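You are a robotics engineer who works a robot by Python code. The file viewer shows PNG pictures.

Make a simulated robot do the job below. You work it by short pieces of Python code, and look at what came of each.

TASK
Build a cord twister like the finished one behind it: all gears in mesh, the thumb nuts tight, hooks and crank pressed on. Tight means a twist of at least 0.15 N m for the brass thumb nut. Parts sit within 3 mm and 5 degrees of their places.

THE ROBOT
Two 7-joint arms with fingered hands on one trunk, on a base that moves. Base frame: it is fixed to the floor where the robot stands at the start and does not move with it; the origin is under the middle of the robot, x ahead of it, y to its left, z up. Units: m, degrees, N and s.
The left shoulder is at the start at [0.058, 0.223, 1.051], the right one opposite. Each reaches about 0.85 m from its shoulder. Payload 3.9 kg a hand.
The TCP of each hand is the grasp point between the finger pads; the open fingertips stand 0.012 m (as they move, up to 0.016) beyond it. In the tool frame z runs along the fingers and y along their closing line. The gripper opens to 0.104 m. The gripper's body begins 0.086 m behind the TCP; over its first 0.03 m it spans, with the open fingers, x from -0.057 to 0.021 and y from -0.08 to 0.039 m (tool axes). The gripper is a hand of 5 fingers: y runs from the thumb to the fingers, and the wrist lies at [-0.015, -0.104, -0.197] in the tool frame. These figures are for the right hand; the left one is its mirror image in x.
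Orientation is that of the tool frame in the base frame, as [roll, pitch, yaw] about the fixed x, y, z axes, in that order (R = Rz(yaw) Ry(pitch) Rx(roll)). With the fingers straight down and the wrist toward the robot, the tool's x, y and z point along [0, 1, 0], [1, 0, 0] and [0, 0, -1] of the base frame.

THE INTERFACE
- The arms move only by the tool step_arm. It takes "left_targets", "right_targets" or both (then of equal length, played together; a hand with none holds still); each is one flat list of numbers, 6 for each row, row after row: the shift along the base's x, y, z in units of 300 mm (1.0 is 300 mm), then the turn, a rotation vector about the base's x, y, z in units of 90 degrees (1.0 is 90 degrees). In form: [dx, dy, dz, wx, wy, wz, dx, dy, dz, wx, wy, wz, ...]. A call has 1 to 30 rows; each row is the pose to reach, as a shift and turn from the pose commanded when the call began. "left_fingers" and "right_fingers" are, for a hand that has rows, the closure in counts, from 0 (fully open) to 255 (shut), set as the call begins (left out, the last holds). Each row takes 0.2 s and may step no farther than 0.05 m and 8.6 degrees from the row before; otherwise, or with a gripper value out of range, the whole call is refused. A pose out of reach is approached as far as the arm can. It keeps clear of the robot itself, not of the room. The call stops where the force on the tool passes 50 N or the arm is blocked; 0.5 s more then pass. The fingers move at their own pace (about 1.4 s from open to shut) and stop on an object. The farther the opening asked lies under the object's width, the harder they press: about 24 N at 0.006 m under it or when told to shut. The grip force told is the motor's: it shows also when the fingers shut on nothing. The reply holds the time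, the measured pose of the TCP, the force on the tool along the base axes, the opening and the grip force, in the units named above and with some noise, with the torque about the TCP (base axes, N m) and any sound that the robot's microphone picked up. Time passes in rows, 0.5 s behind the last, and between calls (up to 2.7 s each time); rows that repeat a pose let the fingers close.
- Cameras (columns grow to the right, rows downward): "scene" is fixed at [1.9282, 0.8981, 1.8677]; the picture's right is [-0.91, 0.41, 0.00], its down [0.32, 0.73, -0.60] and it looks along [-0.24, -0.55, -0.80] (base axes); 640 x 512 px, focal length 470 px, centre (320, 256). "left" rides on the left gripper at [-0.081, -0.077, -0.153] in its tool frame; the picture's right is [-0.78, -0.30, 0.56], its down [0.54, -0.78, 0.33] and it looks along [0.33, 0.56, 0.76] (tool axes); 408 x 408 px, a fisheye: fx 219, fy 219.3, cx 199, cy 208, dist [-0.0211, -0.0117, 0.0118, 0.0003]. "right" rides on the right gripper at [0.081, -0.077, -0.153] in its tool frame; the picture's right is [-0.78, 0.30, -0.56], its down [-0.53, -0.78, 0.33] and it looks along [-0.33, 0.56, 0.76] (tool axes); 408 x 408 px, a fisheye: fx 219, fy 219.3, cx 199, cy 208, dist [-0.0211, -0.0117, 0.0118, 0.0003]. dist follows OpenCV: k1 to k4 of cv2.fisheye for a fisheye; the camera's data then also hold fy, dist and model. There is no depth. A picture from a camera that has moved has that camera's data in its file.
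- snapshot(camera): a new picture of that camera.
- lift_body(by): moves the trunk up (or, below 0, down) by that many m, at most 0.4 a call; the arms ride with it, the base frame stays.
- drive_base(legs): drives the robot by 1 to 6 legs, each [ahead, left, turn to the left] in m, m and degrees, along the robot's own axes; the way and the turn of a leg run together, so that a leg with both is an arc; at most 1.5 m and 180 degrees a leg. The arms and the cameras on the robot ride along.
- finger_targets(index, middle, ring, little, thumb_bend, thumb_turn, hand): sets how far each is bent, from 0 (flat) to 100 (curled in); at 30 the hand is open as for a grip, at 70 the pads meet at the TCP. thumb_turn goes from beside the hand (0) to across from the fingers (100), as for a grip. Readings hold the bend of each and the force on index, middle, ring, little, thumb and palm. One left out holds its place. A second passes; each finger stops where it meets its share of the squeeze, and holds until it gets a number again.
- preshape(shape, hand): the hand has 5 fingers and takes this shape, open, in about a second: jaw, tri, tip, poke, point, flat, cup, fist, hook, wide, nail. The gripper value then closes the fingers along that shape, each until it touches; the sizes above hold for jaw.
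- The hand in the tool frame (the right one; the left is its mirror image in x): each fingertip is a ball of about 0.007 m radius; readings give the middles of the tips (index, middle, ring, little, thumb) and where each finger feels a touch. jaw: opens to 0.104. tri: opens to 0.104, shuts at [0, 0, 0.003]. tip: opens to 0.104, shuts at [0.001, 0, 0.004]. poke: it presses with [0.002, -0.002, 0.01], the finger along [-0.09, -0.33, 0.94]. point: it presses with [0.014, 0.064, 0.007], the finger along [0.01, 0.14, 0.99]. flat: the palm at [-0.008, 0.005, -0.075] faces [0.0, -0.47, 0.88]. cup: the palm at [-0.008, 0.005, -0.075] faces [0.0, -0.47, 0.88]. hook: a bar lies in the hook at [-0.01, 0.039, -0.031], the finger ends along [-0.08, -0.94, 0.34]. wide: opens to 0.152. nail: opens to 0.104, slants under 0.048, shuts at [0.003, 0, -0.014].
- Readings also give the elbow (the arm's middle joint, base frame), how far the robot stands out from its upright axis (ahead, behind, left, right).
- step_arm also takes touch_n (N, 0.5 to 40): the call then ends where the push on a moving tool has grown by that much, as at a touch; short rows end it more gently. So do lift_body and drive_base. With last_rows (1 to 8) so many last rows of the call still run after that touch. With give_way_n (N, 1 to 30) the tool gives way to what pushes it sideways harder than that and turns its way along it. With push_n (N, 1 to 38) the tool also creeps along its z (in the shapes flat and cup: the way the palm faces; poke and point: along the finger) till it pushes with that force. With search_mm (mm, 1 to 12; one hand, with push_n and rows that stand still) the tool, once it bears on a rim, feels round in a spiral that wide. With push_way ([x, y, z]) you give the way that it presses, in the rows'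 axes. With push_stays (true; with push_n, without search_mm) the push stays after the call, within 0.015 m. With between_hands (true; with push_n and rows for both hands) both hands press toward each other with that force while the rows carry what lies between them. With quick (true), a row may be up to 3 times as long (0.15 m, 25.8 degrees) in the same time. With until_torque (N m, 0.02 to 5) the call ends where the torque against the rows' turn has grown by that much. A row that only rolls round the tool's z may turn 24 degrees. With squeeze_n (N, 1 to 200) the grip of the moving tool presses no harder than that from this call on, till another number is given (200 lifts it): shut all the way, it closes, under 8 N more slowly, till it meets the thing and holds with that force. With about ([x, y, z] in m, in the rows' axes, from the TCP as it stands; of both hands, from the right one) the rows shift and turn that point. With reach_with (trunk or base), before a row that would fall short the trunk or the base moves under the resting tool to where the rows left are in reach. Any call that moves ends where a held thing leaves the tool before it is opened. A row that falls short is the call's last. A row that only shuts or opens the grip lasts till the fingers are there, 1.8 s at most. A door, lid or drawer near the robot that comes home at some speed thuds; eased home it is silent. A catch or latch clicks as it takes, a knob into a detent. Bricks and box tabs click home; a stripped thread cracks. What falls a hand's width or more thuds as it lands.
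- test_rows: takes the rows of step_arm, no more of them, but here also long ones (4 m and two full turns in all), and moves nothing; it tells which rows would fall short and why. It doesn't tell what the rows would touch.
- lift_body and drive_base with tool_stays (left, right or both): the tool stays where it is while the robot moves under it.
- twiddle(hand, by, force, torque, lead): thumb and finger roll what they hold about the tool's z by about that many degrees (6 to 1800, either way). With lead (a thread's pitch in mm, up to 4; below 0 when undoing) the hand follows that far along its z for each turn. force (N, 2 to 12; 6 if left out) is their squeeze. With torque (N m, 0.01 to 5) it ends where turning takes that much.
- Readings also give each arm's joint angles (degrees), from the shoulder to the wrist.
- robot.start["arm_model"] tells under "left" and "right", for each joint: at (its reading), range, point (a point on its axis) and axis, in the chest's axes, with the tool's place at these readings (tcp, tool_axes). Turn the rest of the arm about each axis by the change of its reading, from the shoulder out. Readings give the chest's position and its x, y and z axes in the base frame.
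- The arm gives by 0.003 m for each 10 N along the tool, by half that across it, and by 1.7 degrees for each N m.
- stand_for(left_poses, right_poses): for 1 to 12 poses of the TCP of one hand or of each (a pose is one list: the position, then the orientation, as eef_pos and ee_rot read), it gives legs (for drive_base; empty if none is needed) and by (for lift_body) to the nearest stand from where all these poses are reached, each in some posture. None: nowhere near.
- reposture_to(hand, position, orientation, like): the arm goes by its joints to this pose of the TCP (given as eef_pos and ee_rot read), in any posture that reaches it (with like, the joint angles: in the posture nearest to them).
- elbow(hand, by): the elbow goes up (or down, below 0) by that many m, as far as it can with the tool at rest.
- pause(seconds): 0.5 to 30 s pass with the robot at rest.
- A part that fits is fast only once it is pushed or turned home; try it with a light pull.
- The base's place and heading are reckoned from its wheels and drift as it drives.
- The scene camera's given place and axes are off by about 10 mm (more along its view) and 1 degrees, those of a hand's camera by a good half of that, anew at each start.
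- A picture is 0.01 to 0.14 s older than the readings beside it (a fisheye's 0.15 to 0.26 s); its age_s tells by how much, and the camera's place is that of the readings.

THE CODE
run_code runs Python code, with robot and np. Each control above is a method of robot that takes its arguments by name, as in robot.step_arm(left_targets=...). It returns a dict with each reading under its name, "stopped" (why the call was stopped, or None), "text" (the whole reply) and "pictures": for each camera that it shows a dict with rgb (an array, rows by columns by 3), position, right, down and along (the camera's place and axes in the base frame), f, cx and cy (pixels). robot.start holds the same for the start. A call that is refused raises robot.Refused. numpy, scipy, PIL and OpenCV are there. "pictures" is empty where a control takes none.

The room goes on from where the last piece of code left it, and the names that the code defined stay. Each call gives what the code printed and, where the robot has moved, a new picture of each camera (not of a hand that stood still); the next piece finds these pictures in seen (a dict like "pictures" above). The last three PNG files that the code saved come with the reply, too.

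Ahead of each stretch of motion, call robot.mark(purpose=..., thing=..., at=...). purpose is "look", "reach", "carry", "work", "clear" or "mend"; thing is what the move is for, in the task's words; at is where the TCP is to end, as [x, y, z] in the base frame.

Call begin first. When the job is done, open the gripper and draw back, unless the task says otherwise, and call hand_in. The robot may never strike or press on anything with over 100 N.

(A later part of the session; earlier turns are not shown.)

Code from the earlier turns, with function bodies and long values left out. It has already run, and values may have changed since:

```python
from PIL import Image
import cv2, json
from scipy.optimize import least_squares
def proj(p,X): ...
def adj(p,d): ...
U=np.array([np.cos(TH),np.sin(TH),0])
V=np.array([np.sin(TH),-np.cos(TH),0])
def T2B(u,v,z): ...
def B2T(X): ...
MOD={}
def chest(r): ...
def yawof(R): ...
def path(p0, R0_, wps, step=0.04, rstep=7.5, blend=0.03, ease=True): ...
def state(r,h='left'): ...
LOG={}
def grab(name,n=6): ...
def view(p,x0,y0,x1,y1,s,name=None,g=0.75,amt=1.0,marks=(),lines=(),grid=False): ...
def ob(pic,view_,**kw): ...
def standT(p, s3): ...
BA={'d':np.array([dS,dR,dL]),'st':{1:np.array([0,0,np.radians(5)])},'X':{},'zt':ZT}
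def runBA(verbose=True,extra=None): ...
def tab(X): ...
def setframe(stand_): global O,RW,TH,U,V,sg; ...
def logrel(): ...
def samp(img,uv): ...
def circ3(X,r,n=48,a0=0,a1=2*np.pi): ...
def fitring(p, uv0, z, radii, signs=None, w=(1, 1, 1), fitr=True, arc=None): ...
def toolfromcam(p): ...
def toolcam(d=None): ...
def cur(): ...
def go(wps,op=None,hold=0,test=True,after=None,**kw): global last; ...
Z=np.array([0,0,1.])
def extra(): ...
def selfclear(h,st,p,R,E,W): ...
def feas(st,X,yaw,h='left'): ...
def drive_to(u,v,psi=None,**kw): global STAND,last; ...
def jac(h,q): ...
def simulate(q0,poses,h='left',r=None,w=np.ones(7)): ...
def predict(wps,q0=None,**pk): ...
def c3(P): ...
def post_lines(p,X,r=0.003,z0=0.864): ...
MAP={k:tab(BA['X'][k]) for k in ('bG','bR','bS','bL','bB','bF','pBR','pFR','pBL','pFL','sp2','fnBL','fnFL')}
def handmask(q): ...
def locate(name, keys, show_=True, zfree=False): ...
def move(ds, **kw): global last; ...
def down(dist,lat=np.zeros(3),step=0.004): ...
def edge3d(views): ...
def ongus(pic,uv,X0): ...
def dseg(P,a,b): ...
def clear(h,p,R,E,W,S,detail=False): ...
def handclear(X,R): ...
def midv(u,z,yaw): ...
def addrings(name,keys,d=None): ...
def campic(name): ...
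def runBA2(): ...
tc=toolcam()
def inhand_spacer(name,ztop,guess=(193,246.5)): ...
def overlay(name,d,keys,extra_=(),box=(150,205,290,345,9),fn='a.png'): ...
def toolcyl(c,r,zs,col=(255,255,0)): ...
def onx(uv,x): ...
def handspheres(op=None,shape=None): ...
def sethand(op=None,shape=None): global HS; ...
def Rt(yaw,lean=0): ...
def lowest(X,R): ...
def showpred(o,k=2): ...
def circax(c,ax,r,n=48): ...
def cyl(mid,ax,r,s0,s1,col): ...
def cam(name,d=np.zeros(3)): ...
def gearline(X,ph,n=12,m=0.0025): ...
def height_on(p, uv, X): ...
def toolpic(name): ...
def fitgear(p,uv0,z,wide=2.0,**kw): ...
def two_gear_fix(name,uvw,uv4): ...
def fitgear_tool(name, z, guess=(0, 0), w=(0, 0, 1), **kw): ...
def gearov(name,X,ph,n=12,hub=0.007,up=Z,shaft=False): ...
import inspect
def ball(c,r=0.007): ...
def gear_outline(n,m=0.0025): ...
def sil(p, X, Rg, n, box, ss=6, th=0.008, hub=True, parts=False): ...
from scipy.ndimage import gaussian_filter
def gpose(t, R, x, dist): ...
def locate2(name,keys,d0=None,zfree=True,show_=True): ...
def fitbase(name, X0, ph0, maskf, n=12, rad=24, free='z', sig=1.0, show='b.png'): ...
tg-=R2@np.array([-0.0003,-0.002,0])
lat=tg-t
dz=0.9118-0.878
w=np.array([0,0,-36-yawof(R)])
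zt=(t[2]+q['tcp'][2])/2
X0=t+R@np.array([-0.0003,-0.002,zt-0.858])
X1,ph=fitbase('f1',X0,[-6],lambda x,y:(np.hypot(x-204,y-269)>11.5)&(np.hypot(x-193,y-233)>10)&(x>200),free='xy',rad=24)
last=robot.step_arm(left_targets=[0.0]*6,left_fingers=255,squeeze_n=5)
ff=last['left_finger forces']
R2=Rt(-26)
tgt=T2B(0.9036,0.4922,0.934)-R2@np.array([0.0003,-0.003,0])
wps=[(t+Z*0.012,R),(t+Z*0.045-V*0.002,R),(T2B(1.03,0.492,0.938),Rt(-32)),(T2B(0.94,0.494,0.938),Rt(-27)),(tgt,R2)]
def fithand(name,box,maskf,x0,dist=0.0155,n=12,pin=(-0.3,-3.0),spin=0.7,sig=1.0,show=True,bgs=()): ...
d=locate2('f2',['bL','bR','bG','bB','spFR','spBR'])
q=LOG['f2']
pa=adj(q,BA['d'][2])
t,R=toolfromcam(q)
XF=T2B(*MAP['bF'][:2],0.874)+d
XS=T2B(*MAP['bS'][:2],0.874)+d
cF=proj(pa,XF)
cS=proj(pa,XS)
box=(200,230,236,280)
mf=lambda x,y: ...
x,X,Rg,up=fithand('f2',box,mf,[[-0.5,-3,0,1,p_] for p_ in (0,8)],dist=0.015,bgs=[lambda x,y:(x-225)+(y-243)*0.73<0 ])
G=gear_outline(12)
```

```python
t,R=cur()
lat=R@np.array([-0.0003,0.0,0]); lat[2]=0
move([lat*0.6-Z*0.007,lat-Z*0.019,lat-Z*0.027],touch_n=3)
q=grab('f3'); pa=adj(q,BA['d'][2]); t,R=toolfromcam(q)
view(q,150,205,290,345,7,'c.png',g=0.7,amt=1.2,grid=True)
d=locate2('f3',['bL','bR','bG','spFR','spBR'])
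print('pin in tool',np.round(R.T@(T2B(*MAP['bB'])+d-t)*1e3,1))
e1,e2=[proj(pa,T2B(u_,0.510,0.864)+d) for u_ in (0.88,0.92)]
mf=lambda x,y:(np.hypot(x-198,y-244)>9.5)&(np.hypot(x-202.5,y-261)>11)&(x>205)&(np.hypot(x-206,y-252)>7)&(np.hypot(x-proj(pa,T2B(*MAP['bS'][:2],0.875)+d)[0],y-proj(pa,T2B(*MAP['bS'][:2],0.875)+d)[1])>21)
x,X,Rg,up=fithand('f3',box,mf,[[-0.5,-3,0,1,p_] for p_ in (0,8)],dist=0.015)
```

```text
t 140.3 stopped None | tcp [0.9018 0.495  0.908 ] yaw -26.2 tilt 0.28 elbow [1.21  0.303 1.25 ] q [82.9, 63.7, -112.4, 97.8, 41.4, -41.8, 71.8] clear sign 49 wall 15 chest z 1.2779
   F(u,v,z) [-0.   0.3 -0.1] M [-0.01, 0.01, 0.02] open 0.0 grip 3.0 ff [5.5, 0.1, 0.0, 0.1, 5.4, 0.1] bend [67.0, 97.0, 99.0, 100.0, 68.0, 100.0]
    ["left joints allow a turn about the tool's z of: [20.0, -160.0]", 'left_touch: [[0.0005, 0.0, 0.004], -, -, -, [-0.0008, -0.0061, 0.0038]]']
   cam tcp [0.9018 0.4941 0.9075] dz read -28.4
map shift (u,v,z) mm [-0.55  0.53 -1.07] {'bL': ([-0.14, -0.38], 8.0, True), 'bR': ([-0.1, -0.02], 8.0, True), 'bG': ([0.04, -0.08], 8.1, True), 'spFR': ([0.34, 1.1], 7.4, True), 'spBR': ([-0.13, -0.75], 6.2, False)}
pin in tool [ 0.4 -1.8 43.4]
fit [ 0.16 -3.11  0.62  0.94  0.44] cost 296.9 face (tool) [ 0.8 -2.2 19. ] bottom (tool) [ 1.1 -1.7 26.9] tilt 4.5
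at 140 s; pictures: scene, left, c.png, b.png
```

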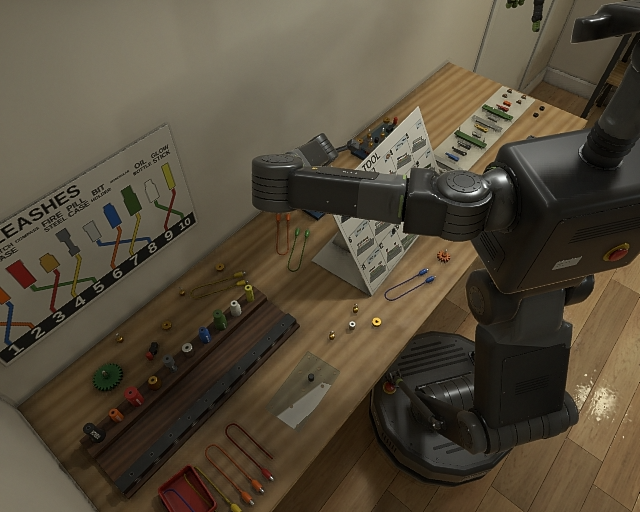

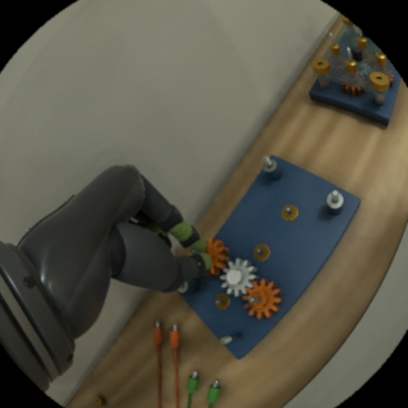

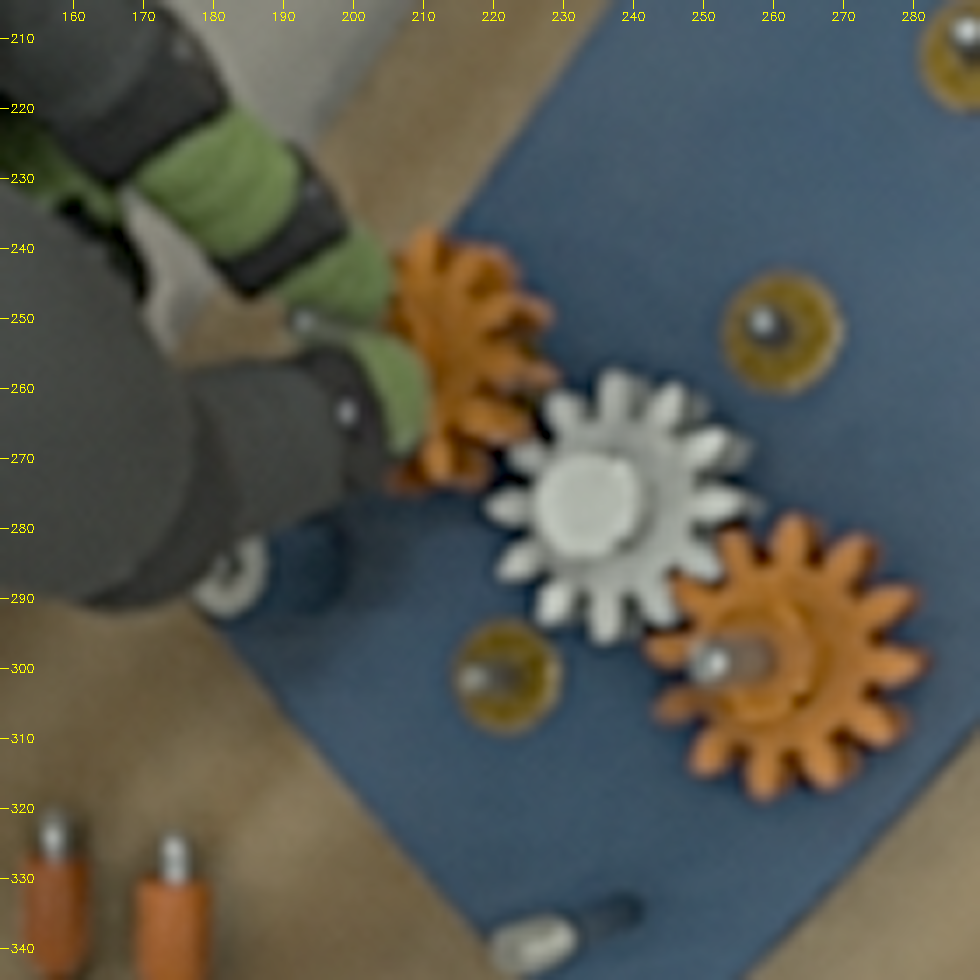

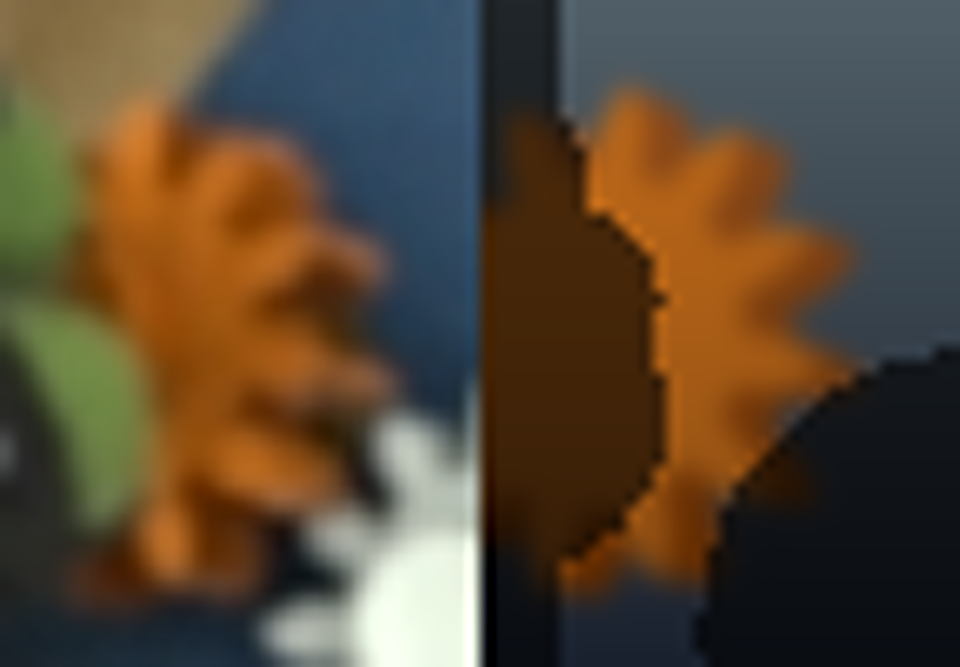

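```python
t,R=cur()
lat=R@np.array([-0.0003,0.0013,0]); lat[2]=0
move(down(0.019,lat,0.003),touch_n=2.5)
q=grab('f4'); pa=adj(q,BA['d'][2]); t,R=toolfromcam(q)
view(q,150,205,290,345,7,'c.png',g=0.7,amt=1.2,grid=True)
d=locate2('f4',['bL','bR','bG','spFR'])
print('pin in tool',np.round(R.T@(T2B(*MAP['bB'])+d-t)*1e3,1))
```

```text
t 142.2 stopped stopped in row 7 (left hand): the force on the tool changed by as much as was asked; the commanded pose now lies on the row's line, as far along as the tool got | tcp [0.9011 0.4965 0.896 ] yaw -26.2 tilt 0.28 elbow [1.205 0.304 1.244] q [80.8, 62.7, -112.0, 96.2, 39.9, -40.7, 73.0] clear sign 45 wall 13 chest z 1.2779
   F(u,v,z) [ 0.3 -0.4 -1. ] M [0.01, 0.01, 0.01] open 0.0 grip 3.3 ff [5.3, 0.0, 0.0, 0.0, 5.5, 0.1] bend [67.0, 97.0, 99.0, 100.0, 68.0, 100.0]
    ["left joints allow a turn about the tool's z of: [20.0, -160.0]", "stopped in row 7 (left hand): the force on the tool changed by as much as was asked; the commanded pose now lies on the row's line, as far along as the tool got", 'left_touch: [[0.0002, 0.0001, 0.004], -, -, -, [0.0, -0.0068, 0.0049]]']
   cam tcp [0.9013 0.4959 0.8947] dz read -12.0
map shift (u,v,z) mm [-0.41  1.29 -0.13] {'bL': ([-0.08, -0.27], 8.0, True), 'bR': ([-0.07, 0.01], 8.1, True), 'bG': ([-0.02, -0.13], 8.1, True), 'spFR': ([0.29, 1.02], 7.4, True)}
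pin in tool [ 0.5 -3.1 29.6]
at 142 s; pictures: scene, left, c.png
```

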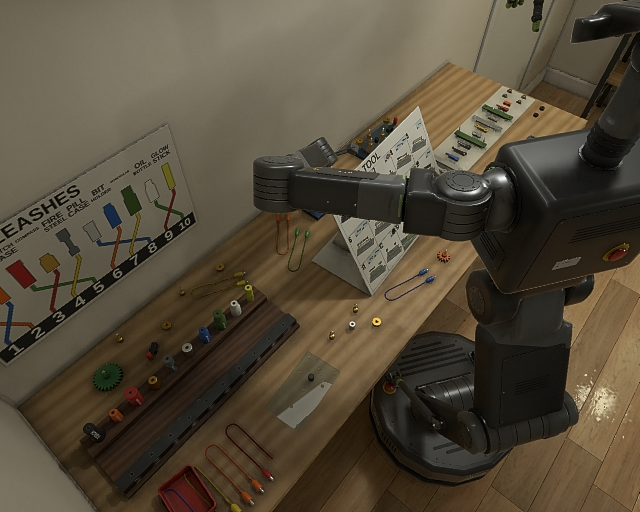

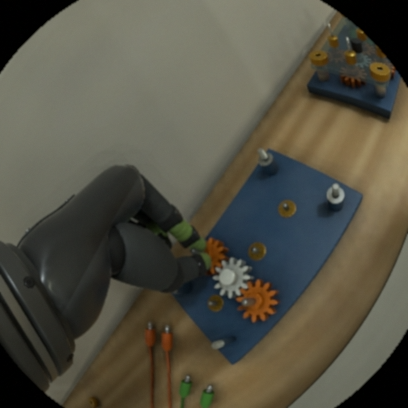

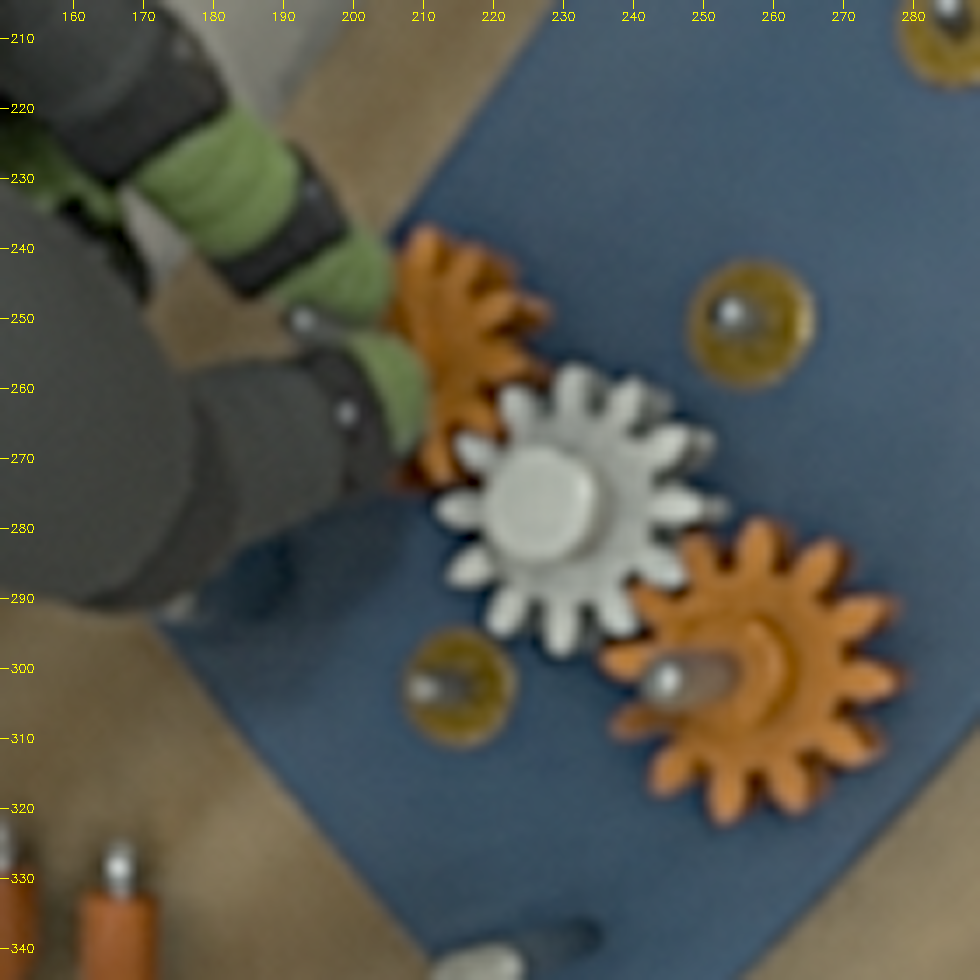

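```python
print(MOD['left']['rng'].tolist())
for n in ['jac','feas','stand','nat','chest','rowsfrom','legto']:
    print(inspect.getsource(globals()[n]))
cp,cR=chest(last); p,Rc,pp,J=jac('left',np.array(last['left_joint angles'])); print([B2T(cp+cR@x).tolist() for x in pp]); print(last['text'])
```

```text
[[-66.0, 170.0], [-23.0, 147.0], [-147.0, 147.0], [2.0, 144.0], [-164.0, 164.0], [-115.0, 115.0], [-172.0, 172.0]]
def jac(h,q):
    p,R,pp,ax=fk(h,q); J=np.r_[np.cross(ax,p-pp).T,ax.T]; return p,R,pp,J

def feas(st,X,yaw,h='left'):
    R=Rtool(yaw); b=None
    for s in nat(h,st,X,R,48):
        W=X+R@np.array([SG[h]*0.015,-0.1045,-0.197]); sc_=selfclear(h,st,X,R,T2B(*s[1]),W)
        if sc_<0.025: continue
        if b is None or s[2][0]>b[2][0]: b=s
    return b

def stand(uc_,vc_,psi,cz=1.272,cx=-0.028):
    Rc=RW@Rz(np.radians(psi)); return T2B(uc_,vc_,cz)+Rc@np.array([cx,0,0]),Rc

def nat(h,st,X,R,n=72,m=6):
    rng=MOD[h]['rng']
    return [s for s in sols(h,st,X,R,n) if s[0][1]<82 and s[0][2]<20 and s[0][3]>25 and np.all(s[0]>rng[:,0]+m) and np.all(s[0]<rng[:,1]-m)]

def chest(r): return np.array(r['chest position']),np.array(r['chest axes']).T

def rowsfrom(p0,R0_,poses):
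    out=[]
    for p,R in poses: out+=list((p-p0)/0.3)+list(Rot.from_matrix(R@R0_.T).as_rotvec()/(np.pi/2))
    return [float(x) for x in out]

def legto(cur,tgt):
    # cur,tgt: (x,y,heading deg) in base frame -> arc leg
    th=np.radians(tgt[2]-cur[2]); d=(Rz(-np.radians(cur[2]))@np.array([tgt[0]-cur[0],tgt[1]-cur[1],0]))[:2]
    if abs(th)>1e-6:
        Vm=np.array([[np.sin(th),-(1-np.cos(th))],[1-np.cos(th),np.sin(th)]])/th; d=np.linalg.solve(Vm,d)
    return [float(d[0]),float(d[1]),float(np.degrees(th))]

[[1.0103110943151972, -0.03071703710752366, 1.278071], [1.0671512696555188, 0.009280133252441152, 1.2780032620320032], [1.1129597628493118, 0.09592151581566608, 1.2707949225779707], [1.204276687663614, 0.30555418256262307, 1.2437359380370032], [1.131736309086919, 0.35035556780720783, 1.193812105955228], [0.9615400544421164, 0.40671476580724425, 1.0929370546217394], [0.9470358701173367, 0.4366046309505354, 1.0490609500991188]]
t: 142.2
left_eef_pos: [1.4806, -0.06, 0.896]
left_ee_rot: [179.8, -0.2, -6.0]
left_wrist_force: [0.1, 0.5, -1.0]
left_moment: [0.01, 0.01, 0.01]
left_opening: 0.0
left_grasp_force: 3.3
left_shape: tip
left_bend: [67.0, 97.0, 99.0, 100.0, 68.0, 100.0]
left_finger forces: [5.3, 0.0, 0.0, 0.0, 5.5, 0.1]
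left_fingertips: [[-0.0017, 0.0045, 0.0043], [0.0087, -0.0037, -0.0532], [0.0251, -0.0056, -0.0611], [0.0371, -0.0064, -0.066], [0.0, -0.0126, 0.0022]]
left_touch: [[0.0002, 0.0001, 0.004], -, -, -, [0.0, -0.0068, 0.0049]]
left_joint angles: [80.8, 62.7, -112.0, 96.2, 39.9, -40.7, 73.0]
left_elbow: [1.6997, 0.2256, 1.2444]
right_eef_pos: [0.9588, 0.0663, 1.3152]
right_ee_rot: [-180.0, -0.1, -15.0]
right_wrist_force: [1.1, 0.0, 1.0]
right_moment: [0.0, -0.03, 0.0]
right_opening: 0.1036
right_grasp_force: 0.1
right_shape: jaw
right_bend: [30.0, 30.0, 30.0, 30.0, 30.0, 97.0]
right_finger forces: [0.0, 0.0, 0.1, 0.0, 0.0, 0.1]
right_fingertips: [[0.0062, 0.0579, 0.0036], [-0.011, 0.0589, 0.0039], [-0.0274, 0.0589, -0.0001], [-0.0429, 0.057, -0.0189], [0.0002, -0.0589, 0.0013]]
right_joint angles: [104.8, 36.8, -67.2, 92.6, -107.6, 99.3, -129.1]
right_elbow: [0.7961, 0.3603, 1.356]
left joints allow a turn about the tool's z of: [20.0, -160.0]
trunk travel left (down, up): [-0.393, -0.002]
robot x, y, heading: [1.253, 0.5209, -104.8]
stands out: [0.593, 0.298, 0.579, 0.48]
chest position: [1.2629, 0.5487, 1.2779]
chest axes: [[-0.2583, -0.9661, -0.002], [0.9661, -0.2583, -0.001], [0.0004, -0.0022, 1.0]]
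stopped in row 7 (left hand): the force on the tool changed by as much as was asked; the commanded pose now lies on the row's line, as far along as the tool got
at 142 s; pictures: none, as the robot has not moved
```

```python
def sim(wps,q0=None,start=None,**pk):
    p0,R0_=cur() if start is None else start
    ps=path(p0,R0_,wps,**pk); o=simulate(last['left_joint angles'] if q0 is None else q0,ps); st=chest(last); out=[]
    for x,(X,R) in zip(o,ps):
        W=X+R@np.array([0.015,-0.1045,-0.197]); out.append(x+(selfclear('left',st,X,R,T2B(*x[1]),W),B2T(X),yawof(R)))
    return out
def shows(o,k=2):
    for x in o[::k]+[o[-1]]: print('  ',np.round(x[5],2),'%4.0f'%x[6],np.round(x[0]).astype(int),np.round(x[1],2),np.round(np.array(x[2])*1e3),'self %.0f'%(x[4]*1e3),'%.4f'%x[3])
t,R=cur()
for g,yw in (((0.842,0.066),-90),((0.69,0.066),-90),((0.842,0.066),-60)):
    wps=[(t+Z*0.035,R),(T2B(0.9,0.46,1.02),Rt(-70)),(T2B(0.88,0.42,1.17),Rt(yw)),(T2B(0.86,0.2,1.17),Rt(yw)),(T2B(g[0],g[1],1.0),Rt(yw)),(T2B(g[0],g[1],0.878),Rt(yw))]
    print(g,yw); shows(sim(wps))
```

```text
(0.842, 0.066) -90
   [0.9  0.5  0.92]  -26 [  83   64 -112   98   43  -42   70] [1.21 0.3  1.25] [53. 14.] self 305 0.0000
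   [0.9  0.49 0.95]  -38 [  90   68 -114  101   56  -38   49] [1.23 0.29 1.27] [42. 17.] self 311 0.0000
   [0.9  0.47 0.99]  -53 [  96   71 -115  101   75  -35   20] [1.24 0.29 1.28] [40. 24.] self 303 0.0000
   [0.9  0.46 1.02]  -68 [  99   73 -112  100   96  -40   -9] [1.25 0.28 1.29] [60. 34.] self 296 0.0000
   [0.89 0.44 1.09]  -79 [ 104   73 -107  101  106  -51  -21] [1.25 0.28 1.3 ] [115.  53.] self 287 0.0001
   [0.88 0.42 1.16]  -89 [ 110   71 -102  100  114  -63  -28] [1.25 0.28 1.32] [111.  74.] self 275 0.0000
   [0.87 0.35 1.17]  -90 [ 114   74 -101  114  111  -63  -17] [1.26 0.27 1.32] [ 60. 139.] self 209 0.0000
   [0.87 0.27 1.17]  -90 [ 117   75 -101  129  106  -61   -1] [1.27 0.26 1.32] [ 53. 218.] self 131 0.0000
   [0.86 0.2  1.16]  -90 [ 119   73 -100  142   99  -58   17] [1.26 0.27 1.33] [ 99. 223.] self 59 0.0000
   [0.85 0.15 1.1 ]  -90 [ 112   69 -106  144   77  -53   35] [1.24 0.29 1.32] [107. 207.] self 16 0.1518
   [0.85 0.1  1.04]  -90 [  98   61 -112  144   47  -56   55] [1.19 0.31 1.29] [112. 181.] self -20 0.2617
   [0.84 0.07 0.97]  -90 [  79   49 -119  144   19  -65   67] [1.13 0.33 1.23] [ 45. 165.] self -22 0.1739
   [0.84 0.07 0.9 ]  -90 [  66   45 -124  144    3  -60   68] [1.12 0.31 1.17] [ -3. 178.] self -22 0.0041
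   [0.84 0.07 0.88]  -90 [  64   45 -124  142    1  -58   69] [1.12 0.31 1.16] [-11. 181.] self -22 0.0000
(0.69, 0.066) -90
   [0.9  0.5  0.92]  -26 [  83   64 -112   98   43  -42   70] [1.21 0.3  1.25] [53. 14.] self 305 0.0000
   [0.9  0.49 0.95]  -38 [  90   68 -114  101   55  -38   50] [1.23 0.29 1.27] [42. 17.] self 310 0.0000
   [0.9  0.47 0.98]  -53 [  96   71 -115  101   74  -35   22] [1.24 0.29 1.28] [39. 24.] self 304 0.0000
   [0.9  0.46 1.02]  -67 [  98   73 -112  100   95  -39   -8] [1.25 0.28 1.29] [57. 33.] self 296 0.0000
   [0.89 0.44 1.08]  -78 [ 104   73 -107  101  106  -50  -21] [1.25 0.28 1.3 ] [110.  51.] self 288 0.0000
   [0.88 0.42 1.15]  -88 [ 110   71 -102  100  114  -62  -28] [1.25 0.28 1.32] [114.  71.] self 278 0.0000
   [0.87 0.36 1.17]  -90 [ 114   74 -101  112  112  -63  -18] [1.26 0.27 1.32] [ 67. 129.] self 219 0.0000
   [0.87 0.28 1.17]  -90 [ 117   75 -101  127  106  -61   -3] [1.27 0.26 1.32] [ 47. 206.] self 142 0.0000
   [0.86 0.21 1.17]  -90 [ 119   73 -100  140  100  -59   14] [1.26 0.27 1.33] [ 97. 222.] self 71 0.0000
   [0.82 0.17 1.13]  -90 [ 114   60 -104  144   82  -53   35] [1.2  0.3  1.35] [105. 189.] self 51 0.0134
   [0.77 0.13 1.08]  -90 [ 105   44 -106  144   61  -54   56] [1.1  0.33 1.34] [117. 162.] self 48 0.0000
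   [0.72 0.09 1.03]  -90 [  95   29 -107  138   47  -59   68] [1.01 0.33 1.3 ] [121. 159.] self 45 0.0000
   [0.69 0.07 0.97]  -90 [  86   20 -110  130   36  -60   72] [0.97 0.32 1.25] [ 70. 172.] self 43 0.0000
   [0.69 0.07 0.9 ]  -90 [  75   19 -116  123   24  -56   73] [0.97 0.31 1.19] [ 12. 182.] self 43 0.0000
   [0.69 0.07 0.88]  -90 [  73   19 -117  121   21  -55   73] [0.97 0.31 1.18] [  1. 186.] self 43 0.0000
(0.842, 0.066) -60
   [0.9  0.5  0.92]  -26 [  83   64 -112   98   43  -42   70] [1.21 0.3  1.25] [53. 14.] self 305 0.0000
   [0.9  0.49 0.95]  -38 [  90   68 -114  101   56  -38   49] [1.23 0.29 1.27] [42. 17.] self 311 0.0000
   [0.9  0.47 0.99]  -53 [  96   71 -115  101   75  -35   20] [1.24 0.29 1.28] [40. 24.] self 303 0.0000
   [0.9  0.46 1.02]  -68 [  99   73 -112  100   96  -40   -9] [1.25 0.28 1.29] [60. 34.] self 296 0.0000
   [0.89 0.44 1.09]  -66 [ 107   74 -109  106   93  -49    1] [1.26 0.27 1.3 ] [112.  53.] self 276 0.0000
   [0.88 0.42 1.16]  -61 [ 115   74 -105  111   91  -60   14] [1.26 0.27 1.32] [104.  77.] self 252 0.0001
   [0.87 0.35 1.17]  -60 [ 119   75 -104  124   88  -64   27] [1.27 0.26 1.32] [ 56. 145.] self 188 0.0000
   [0.87 0.27 1.17]  -60 [ 121   74 -102  138   84  -67   44] [1.26 0.27 1.33] [ 50. 224.] self 117 0.0000
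   [0.86 0.2  1.16]  -60 [ 123   68 -101  144   81  -70   63] [1.24 0.28 1.35] [ 99. 213.] self 60 0.1005
   [0.85 0.15 1.1 ]  -60 [ 115   61 -106  144   63  -72   81] [1.2  0.3  1.35] [108. 191.] self 22 0.2810
   [0.85 0.1  1.04]  -60 [ 101   47 -115  144   39  -83  101] [1.12 0.33 1.32] [120. 161.] self -20 0.3714
   [0.84 0.07 0.97]  -60 [  83   27 -126  144   17  -97  112] [1.01 0.33 1.23] [ 49. 163.] self -44 0.2046
   [0.84 0.07 0.9 ]  -60 [  73   24 -137  144    1  -92  114] [1.   0.31 1.17] [ -4. 179.] self -44 0.0203
   [0.84 0.07 0.88]  -60 [  71   23 -138  143   -1  -90  114] [1.   0.31 1.16] [-12. 182.] self -44 0.0000
at 142 s; pictures: none, as the robot has not moved
```

```python
def fake(du,dv,dz=0):
    return {'chest position':np.array(last['chest position'])+du*U+dv*V+dz*Z,'chest axes':last['chest axes']}
def sim(wps,q0=None,start=None,r=None,**pk):
    p0,R0_=cur() if start is None else start; r=r or last
    ps=path(p0,R0_,wps,**pk); o=simulate(last['left_joint angles'] if q0 is None else q0,ps,r=r); st=chest(r); out=[]
    for x,(X,R) in zip(o,ps):
        W=X+R@np.array([0.015,-0.1045,-0.197]); out.append(x+(selfclear('left',st,X,R,T2B(*x[1]),W),B2T(X),yawof(R)))
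    return out
def summ(o): 
    rng=MOD['left']['rng']; m=min(np.minimum(x[0]-rng[:,0],rng[:,1]-x[0]).min() for x in o)
    return 'sign %.0f wall %.0f self %.0f err %.3f lim %.0f endq %s'%(min(x[2][0] for x in o)*1e3,min(x[2][1] for x in o)*1e3,min(x[4] for x in o)*1e3,max(x[3] for x in o),m,np.round(o[-1][0]).astype(int))
t,R=cur()
for yw in (-30,-60,-90):
    top=T2B(0.89,0.42,1.17)
    o1=sim([(t+Z*0.035,R),(T2B(0.9,0.48,1.02),Rt((yw-26)/2)),(top,Rt(yw))]); print('yaw',yw,summ(o1))
    for du,dv in ((0,-0.15),(0,-0.2),(0,-0.25),(0,-0.3),(-0.1,-0.2),(-0.1,-0.25),(-0.15,-0.3)):
        s0=top+du*U+dv*V
        for g in ((0.842,0.066),(0.69,0.066)):
            v0=B2T(s0)[1]
            wps=([(T2B((0.89+du+g[0])/2,0.2,1.17),Rt(yw))] if v0>0.21 else [])+[(T2B(g[0],g[1],1.0),Rt(yw)),(T2B(g[0],g[1],0.878),Rt(yw))]
            print('   ',du,dv,g,summ(sim(wps,q0=o1[-1][0],start=(s0,Rt(yw)),r=fake(du,dv))))
```

```text
yaw -30 sign 52 wall 14 self 253 err 0.000 lim 26 endq [ 113   71 -100  118   73  -75   54]
    0 -0.15 (0.842, 0.066) sign 57 wall 257 self 63 err 0.045 lim 0 endq [  74   44 -124  134   12  -83  116]
    0 -0.15 (0.69, 0.066) sign 53 wall 249 self 149 err 0.000 lim 18 endq [  79   18 -118  111   31  -79  116]
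    0 -0.2 (0.842, 0.066) sign 70 wall 300 self 108 err 0.000 lim 4 endq [  75   50 -120  128   15  -73  108]
    0 -0.2 (0.69, 0.066) sign 80 wall 292 self 190 err 0.000 lim 25 endq [  79   24 -116  106   31  -73  109]
    0 -0.25 (0.842, 0.066) sign 70 wall 348 self 156 err 0.000 lim 11 endq [  76   54 -117  122   19  -65  101]
    0 -0.25 (0.69, 0.066) sign 80 wall 345 self 217 err 0.000 lim 23 endq [  78   28 -113  100   32  -66  101]
    0 -0.3 (0.842, 0.066) sign 70 wall 394 self 205 err 0.000 lim 19 endq [  77   56 -115  114   24  -57   94]
    0 -0.3 (0.69, 0.066) sign 80 wall 392 self 239 err 0.000 lim 25 endq [  78   30 -111   93   35  -60   94]
    -0.1 -0.2 (0.842, 0.066) sign 70 wall 300 self 106 err 0.089 lim 0 endq [  74   71 -127  136    3  -65  104]
    -0.1 -0.2 (0.69, 0.066) sign 80 wall 296 self 133 err 0.000 lim 11 endq [  76   40 -118  122   21  -75  109]
    -0.1 -0.25 (0.842, 0.066) sign 70 wall 347 self 154 err 0.000 lim 3 endq [  77   73 -123  129   10  -56   98]
    -0.1 -0.25 (0.69, 0.066) sign 80 wall 347 self 175 err 0.000 lim 16 endq [  77   44 -115  116   24  -67  102]
    -0.15 -0.3 (0.842, 0.066) sign 70 wall 393 self 196 err 0.000 lim 11 endq [  83   82 -127  122   14  -42   88]
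    -0.15 -0.3 (0.69, 0.066) sign 80 wall 394 self 205 err 0.000 lim 19 endq [  77   55 -115  114   24  -57   94]
yaw -60 sign 49 wall 14 self 252 err 0.000 lim 33 endq [ 114   75 -101  111   92  -63   13]
    0 -0.15 (0.842, 0.066) sign 62 wall 246 self 85 err 0.015 lim 0 endq [  71   57 -119  132    9  -55   83]
    0 -0.15 (0.69, 0.066) sign 57 wall 238 self 166 err 0.000 lim 19 endq [  77   29 -115  113   25  -58   86]
    0 -0.2 (0.842, 0.066) sign 68 wall 289 self 125 err 0.000 lim 7 endq [  73   60 -116  126   16  -46   75]
    0 -0.2 (0.69, 0.066) sign 78 wall 280 self 204 err 0.000 lim 26 endq [  77   33 -113  107   29  -50   78]
    0 -0.25 (0.842, 0.066) sign 68 wall 336 self 168 err 0.000 lim 15 endq [  75   62 -114  118   25  -38   66]
    0 -0.25 (0.69, 0.066) sign 78 wall 333 self 232 err 0.000 lim 28 endq [  77   35 -111  100   35  -44   69]
    0 -0.3 (0.842, 0.066) sign 68 wall 382 self 213 err 0.000 lim 24 endq [  77   61 -113  109   36  -32   55]
    0 -0.3 (0.69, 0.066) sign 78 wall 380 self 251 err 0.000 lim 31 endq [  78   36 -110   91   43  -37   59]
    -0.1 -0.2 (0.842, 0.066) sign 68 wall 289 self 96 err 0.000 lim 1 endq [  79   79 -129  131    9  -34   71]
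    -0.1 -0.2 (0.69, 0.066) sign 78 wall 284 self 155 err 0.000 lim 13 endq [  74   51 -114  121   21  -49   76]
    -0.1 -0.25 (0.842, 0.066) sign 68 wall 336 self 146 err 0.000 lim 10 endq [  80   79 -124  123   22  -28   59]
    -0.1 -0.25 (0.69, 0.066) sign 78 wall 336 self 196 err 0.000 lim 20 endq [  76   53 -112  113   28  -42   68]
    -0.15 -0.3 (0.842, 0.066) sign 68 wall 381 self 203 err 0.000 lim 19 endq [  87   85 -128  114   48  -18   30]
    -0.15 -0.3 (0.69, 0.066) sign 78 wall 382 self 214 err 0.000 lim 25 endq [  77   61 -113  109   36  -32   55]
yaw -90 sign 47 wall 13 self 279 err 0.000 lim 33 endq [ 111   72 -100   99  116  -66  -30]
    0 -0.15 (0.842, 0.066) sign 66 wall 240 self 81 err 0.000 lim 7 endq [  73   62 -115  126   34  -30   35]
    0 -0.15 (0.69, 0.066) sign 61 wall 232 self 166 err 0.000 lim 26 endq [  77   34 -113  107   42  -34   44]
    0 -0.2 (0.842, 0.066) sign 67 wall 283 self 129 err 0.000 lim 16 endq [  77   62 -117  118   51  -24   19]
    0 -0.2 (0.69, 0.066) sign 76 wall 274 self 206 err 0.000 lim 32 endq [  80   36 -115  100   55  -27   31]
    0 -0.25 (0.842, 0.066) sign 67 wall 330 self 178 err 0.000 lim 25 endq [  81   62 -118  109   74  -21   -2]
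    0 -0.25 (0.69, 0.066) sign 76 wall 327 self 240 err 0.000 lim 31 endq [  82   36 -116   92   74  -23   11]
    0 -0.3 (0.842, 0.066) sign 67 wall 376 self 228 err 0.000 lim 32 endq [  80   60 -115   99   97  -23  -27]
    0 -0.3 (0.69, 0.066) sign 76 wall 374 self 265 err 0.000 lim 35 endq [  80   36 -112   82   94  -25  -13]
    -0.1 -0.2 (0.842, 0.066) sign 67 wall 283 self 138 err 0.000 lim 11 endq [  82   80 -126  122   67  -18   -8]
    -0.1 -0.2 (0.69, 0.066) sign 76 wall 278 self 149 err 0.000 lim 21 endq [  77   53 -115  113   50  -27   25]
    -0.1 -0.25 (0.842, 0.066) sign 67 wall 330 self 185 err 0.000 lim 21 endq [  83   78 -123  113   93  -20  -32]
    -0.1 -0.25 (0.69, 0.066) sign 76 wall 330 self 194 err 0.000 lim 30 endq [  81   53 -117  105   70  -22    6]
    -0.15 -0.3 (0.842, 0.066) sign 67 wall 375 self 250 err 0.000 lim 25 endq [  83   82 -122  103  121  -26  -64]
    -0.15 -0.3 (0.69, 0.066) sign 76 wall 376 self 228 err 0.000 lim 32 endq [  80   60 -115   99   97  -23  -26]
at 142 s; pictures: none, as the robot has not moved
```

```python
print(B2T(np.array(last['right_eef_pos'])), B2T(np.r_[last['robot x, y, heading'][:2],0]))
MSTAND=B2T(np.r_[last['robot x, y, heading'][:2],0])[:2].copy()
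t,R=cur()
robot.mark(purpose="clear",thing="orange gear",at=list(t+Z*0.035))
move([np.zeros(3),np.zeros(3),Z*0.008,Z*0.022,Z*0.04],op=0.021)
q=grab('f5')
view(q,170,205,310,345,7,'c.png',g=0.7,amt=1.2,grid=True)
```

```text
[0.4548 0.1981 1.3152] [ 0.8877 -0.1272  0.    ]
t 144.7 stopped None | tcp [0.9023 0.4963 0.9358] yaw -26.2 tilt 0.28 elbow [1.214 0.3   1.262] q [85.3, 65.4, -110.4, 100.0, 45.3, -44.8, 67.7] clear sign 59 wall 13 chest z 1.2779
   F(u,v,z) [-1.1  0.6  0.5] M [0.0, 0.01, 0.0] open 0.0215 grip 0.1 ff [0.0, 0.1, 0.1, 0.0, 0.1, 0.0] bend [61.0, 93.0, 95.0, 96.0, 62.0, 100.0]
    ["left joints allow a turn about the tool's z of: [20.0, -150.0]"]
   cam tcp [0.9017 0.4958 0.9361] dz read 39.8
at 145 s; pictures: scene, left, c.png
```

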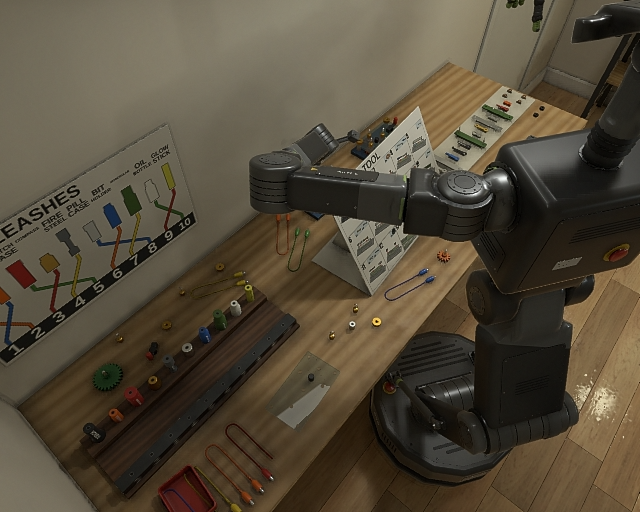

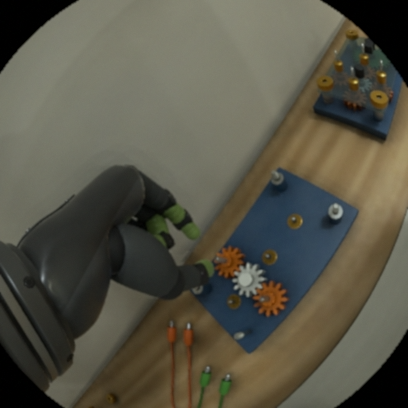

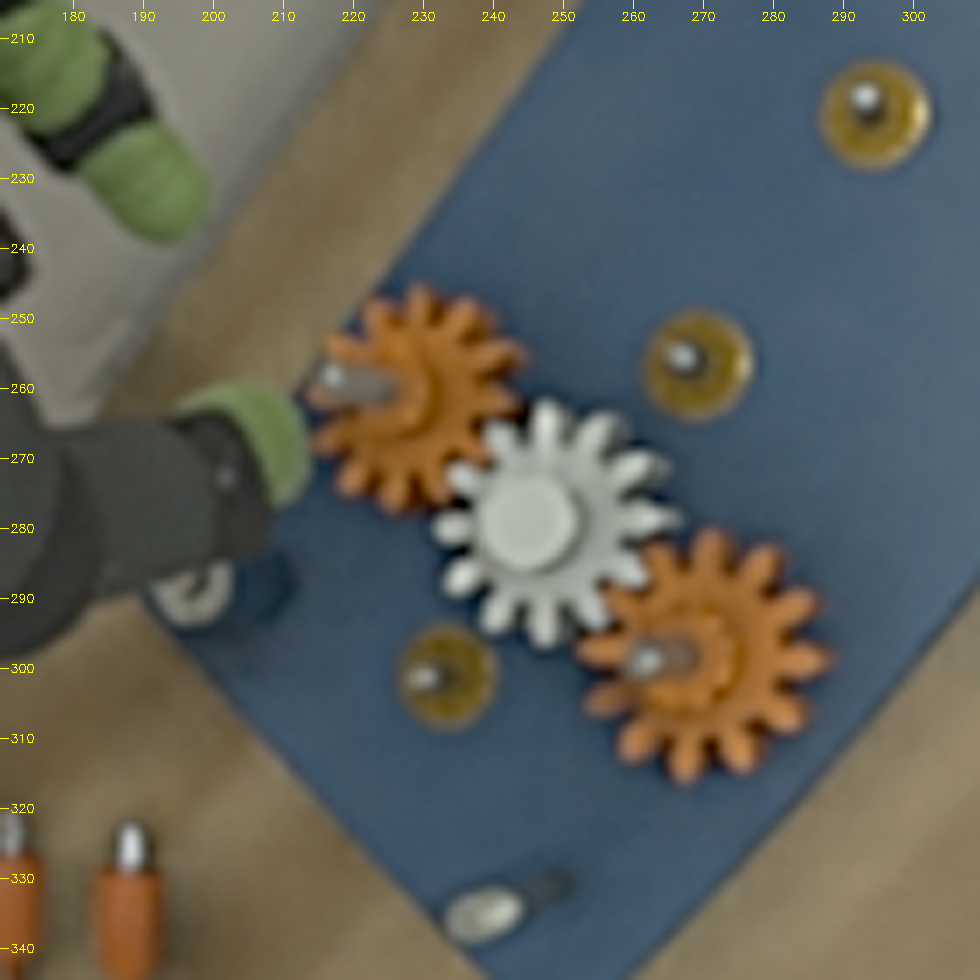

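```python
robot.mark(purpose="reach",thing="orange gear",at=list(T2B(0.842,0.066,0.878)))
wps=[(T2B(0.9,0.48,1.02),Rt(-52)),(T2B(0.885,0.42,1.17),Rt(-85))]
o=sim(wps); print(summ(o))
go(wps,step=0.048)
grab('top1')
drive_to(MSTAND[0],MSTAND[1]-0.22)
t,R=cur(); print(B2T(t))
q=grab('top2'); pa=adj(q,BA['d'][2])
view(LOG['top1'],100,100,350,400,3,'a.png')
view(q,0,0,408,408,2,'b.png',marks=[proj(pa,T2B(0.842,0.066,0.858)),proj(pa,T2B(0.69,0.066,0.858))])
```

```text
sign 47 wall 14 self 272 err 0.000 lim 36 endq [110  72 -99 101 112 -65 -23]
t 147.0 stopped None | tcp [0.8853 0.4186 1.1704] yaw -84.8 tilt 0.41 elbow [1.253 0.277 1.321] q [110.8, 72.3, -99.4, 101.7, 111.6, -63.9, -22.3] clear sign 116 wall 78 chest z 1.2796
   F(u,v,z) [ 0.5 -0.  -0.5] M [0.02, -0.04, 0.0] open 0.0215 grip 0.0 ff [0.0, 0.0, 0.0, 0.0, 0.0, 0.0] bend [61.0, 93.0, 95.0, 96.0, 62.0, 100.0]
    ["left joints allow a turn about the tool's z of: [140.0, -200.0]"]
   cam tcp [0.8846 0.4181 1.1699] yaw -84.7 z axis [ 0.0016 -0.0048 -1.    ]
leg [-0.18  -0.126  0.   ]
robot [ 0.8917 -0.3471  0.    ] -35.168309628166554
t 149.1 stopped None | tcp [0.8839 0.199  1.1714] yaw -84.9 tilt 0.45 elbow [1.25  0.058 1.318] q [110.9, 72.4, -99.4, 101.8, 111.5, -64.0, -22.2] clear sign 106 wall 297 chest z 1.2797
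   F(u,v,z) [ 0.2 -0.2  0.4] M [-0.01, 0.02, 0.02] open 0.0215 grip 0.1 ff [0.0, 0.0, 0.0, 0.0, 0.1, 0.0] bend [61.0, 93.0, 95.0, 96.0, 62.0, 100.0]
[0.8847 0.1976 1.1706]
at 149 s; pictures: scene, right, left, a.png, b.png
```

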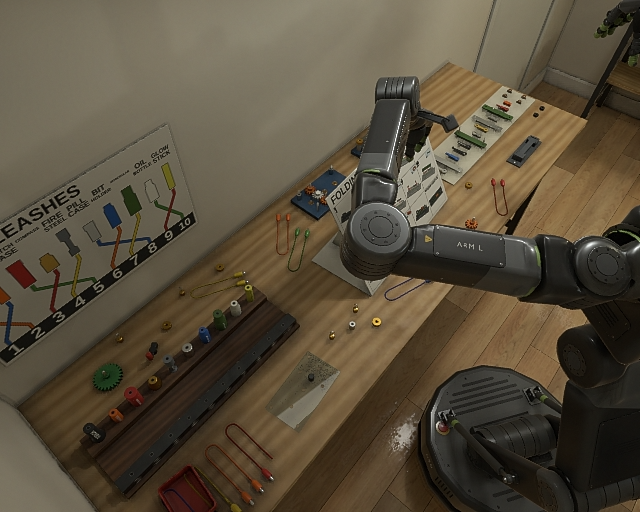

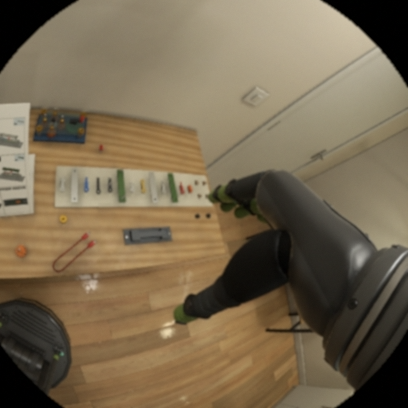

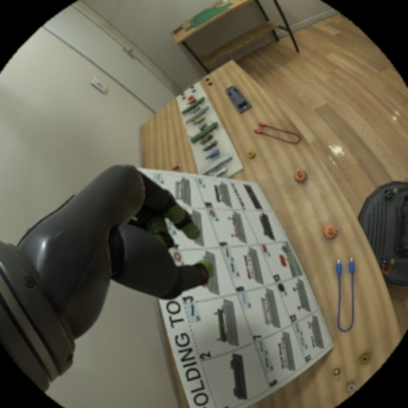

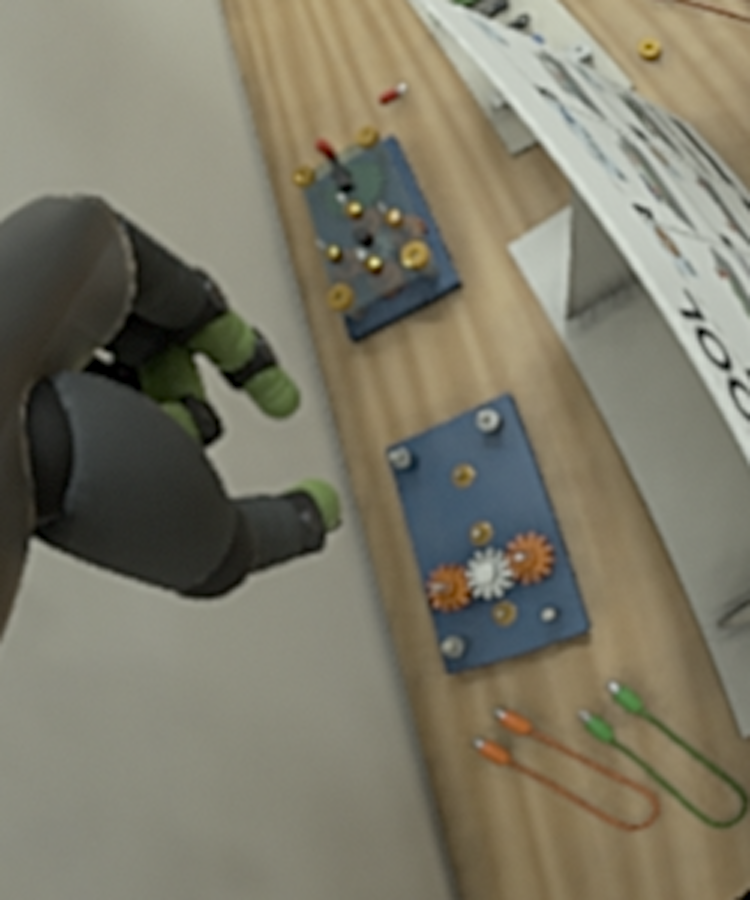

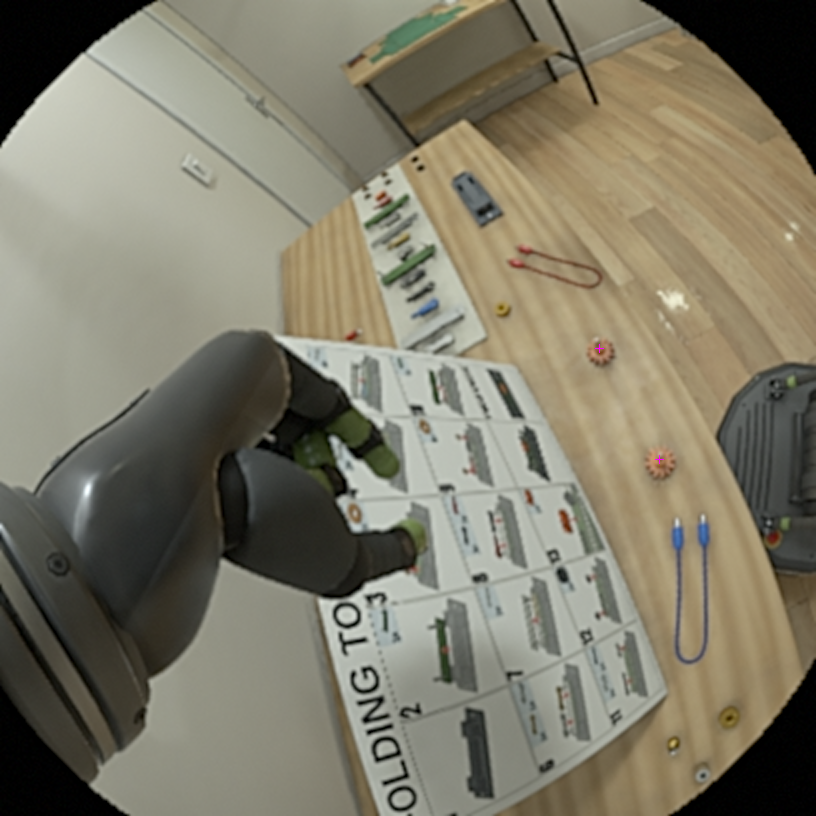

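```python
q=LOG['top2']; pa=adj(q,BA['d'][2])
Xg={}
for k,g in (('g2',(0.842,0.066)),('g1',(0.69,0.066))):
    X,ph,s_=fitgear(pa,proj(pa,T2B(*g,0.858)),0.858,w=(1,-0.5,-0.5)); print(k,B2T(X),ph,s_); Xg[k]=X
R2=Rt(-85); tg=Xg['g2']-R2@np.array([-0.0003,-0.0025,0]); tg[2]=0.912
wps=[(tg+Z*0.11+V*0.01,R2),(tg,R2)]
print(summ(sim(wps)))
go(wps,step=0.048,blend=0.05)
def seegear(name,Xguess=None,n=12,rad=23,ph0=None,zf=0.858):
    q=grab(name); pa=adj(q,BA['d'][2]); t,R=toolfromcam(q); dzc=t[2]-(t[2]+q['tcp'][2])/2
    X0=Xguess.copy(); X0[2]=zf+dzc
    if ph0 is None: X0,ph0,s_=fitgear(pa,proj(pa,X0),X0[2],w=(1,-0.5,-0.5)); ph0=[ph0]
    tips=q['tips']; c0,c4=proj(tc,tips[0]),proj(tc,tips[4])
    X,ph=fitbase(name,X0,ph0,lambda x,y:(np.hypot(x-c4[0],y-c4[1])>11.5)&(np.hypot(x-c0[0],y-c0[1])>10)&(x>c4[0]-4),free='xy',rad=rad,n=n)
    print(B2T(X),'phase %.1f'%ph,'tool',np.round(R.T@(X-t)*1e3,1))
    view(q,150,205,290,345,7,'a.png',g=0.7,amt=1.2,grid=True,lines=gearov(name,X,ph,shaft=True,n=n)); return X,ph,R.T@(X-t)
X,ph,gt=seegear('g2a',Xg['g2'])
```

```text
g2 [0.844  0.0661 0.858 ] 13.69733521004362 0.369277476454053
g1 [0.6924 0.0668 0.858 ] 8.744024273851752 0.11265250622538592
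sign 83 wall 312 self 144 err 0.000 lim 19 endq [  81   65 -115  120   55  -28   21]
t 151.4 stopped None | tcp [0.8403 0.0704 0.9159] yaw -85.4 tilt 0.22 elbow [1.218 0.081 1.25 ] q [82.2, 65.6, -115.2, 120.0, 56.8, -28.0, 19.1] clear sign 81 wall 411 chest z 1.2798
   F(u,v,z) [0.8 0.2 0.5] M [0.02, 0.03, 0.0] open 0.0215 grip 0.0 ff [0.0, 0.0, 0.0, 0.0, 0.0, 0.0] bend [61.0, 93.0, 95.0, 96.0, 62.0, 100.0]
    ["left joints allow a turn about the tool's z of: [0.0, -140.0]"]
   cam tcp [0.8405 0.0682 0.9142] yaw -85.4 z axis [-0.0017 -0.0026 -1.    ]
fit xy [ 0.89 -0.39 15.22] cost 315.0
[0.8442 0.0669 0.8572] phase 15.2 tool [-0.8 -3.9 57.1]
at 151 s; pictures: scene, left, b.png, a.png
```

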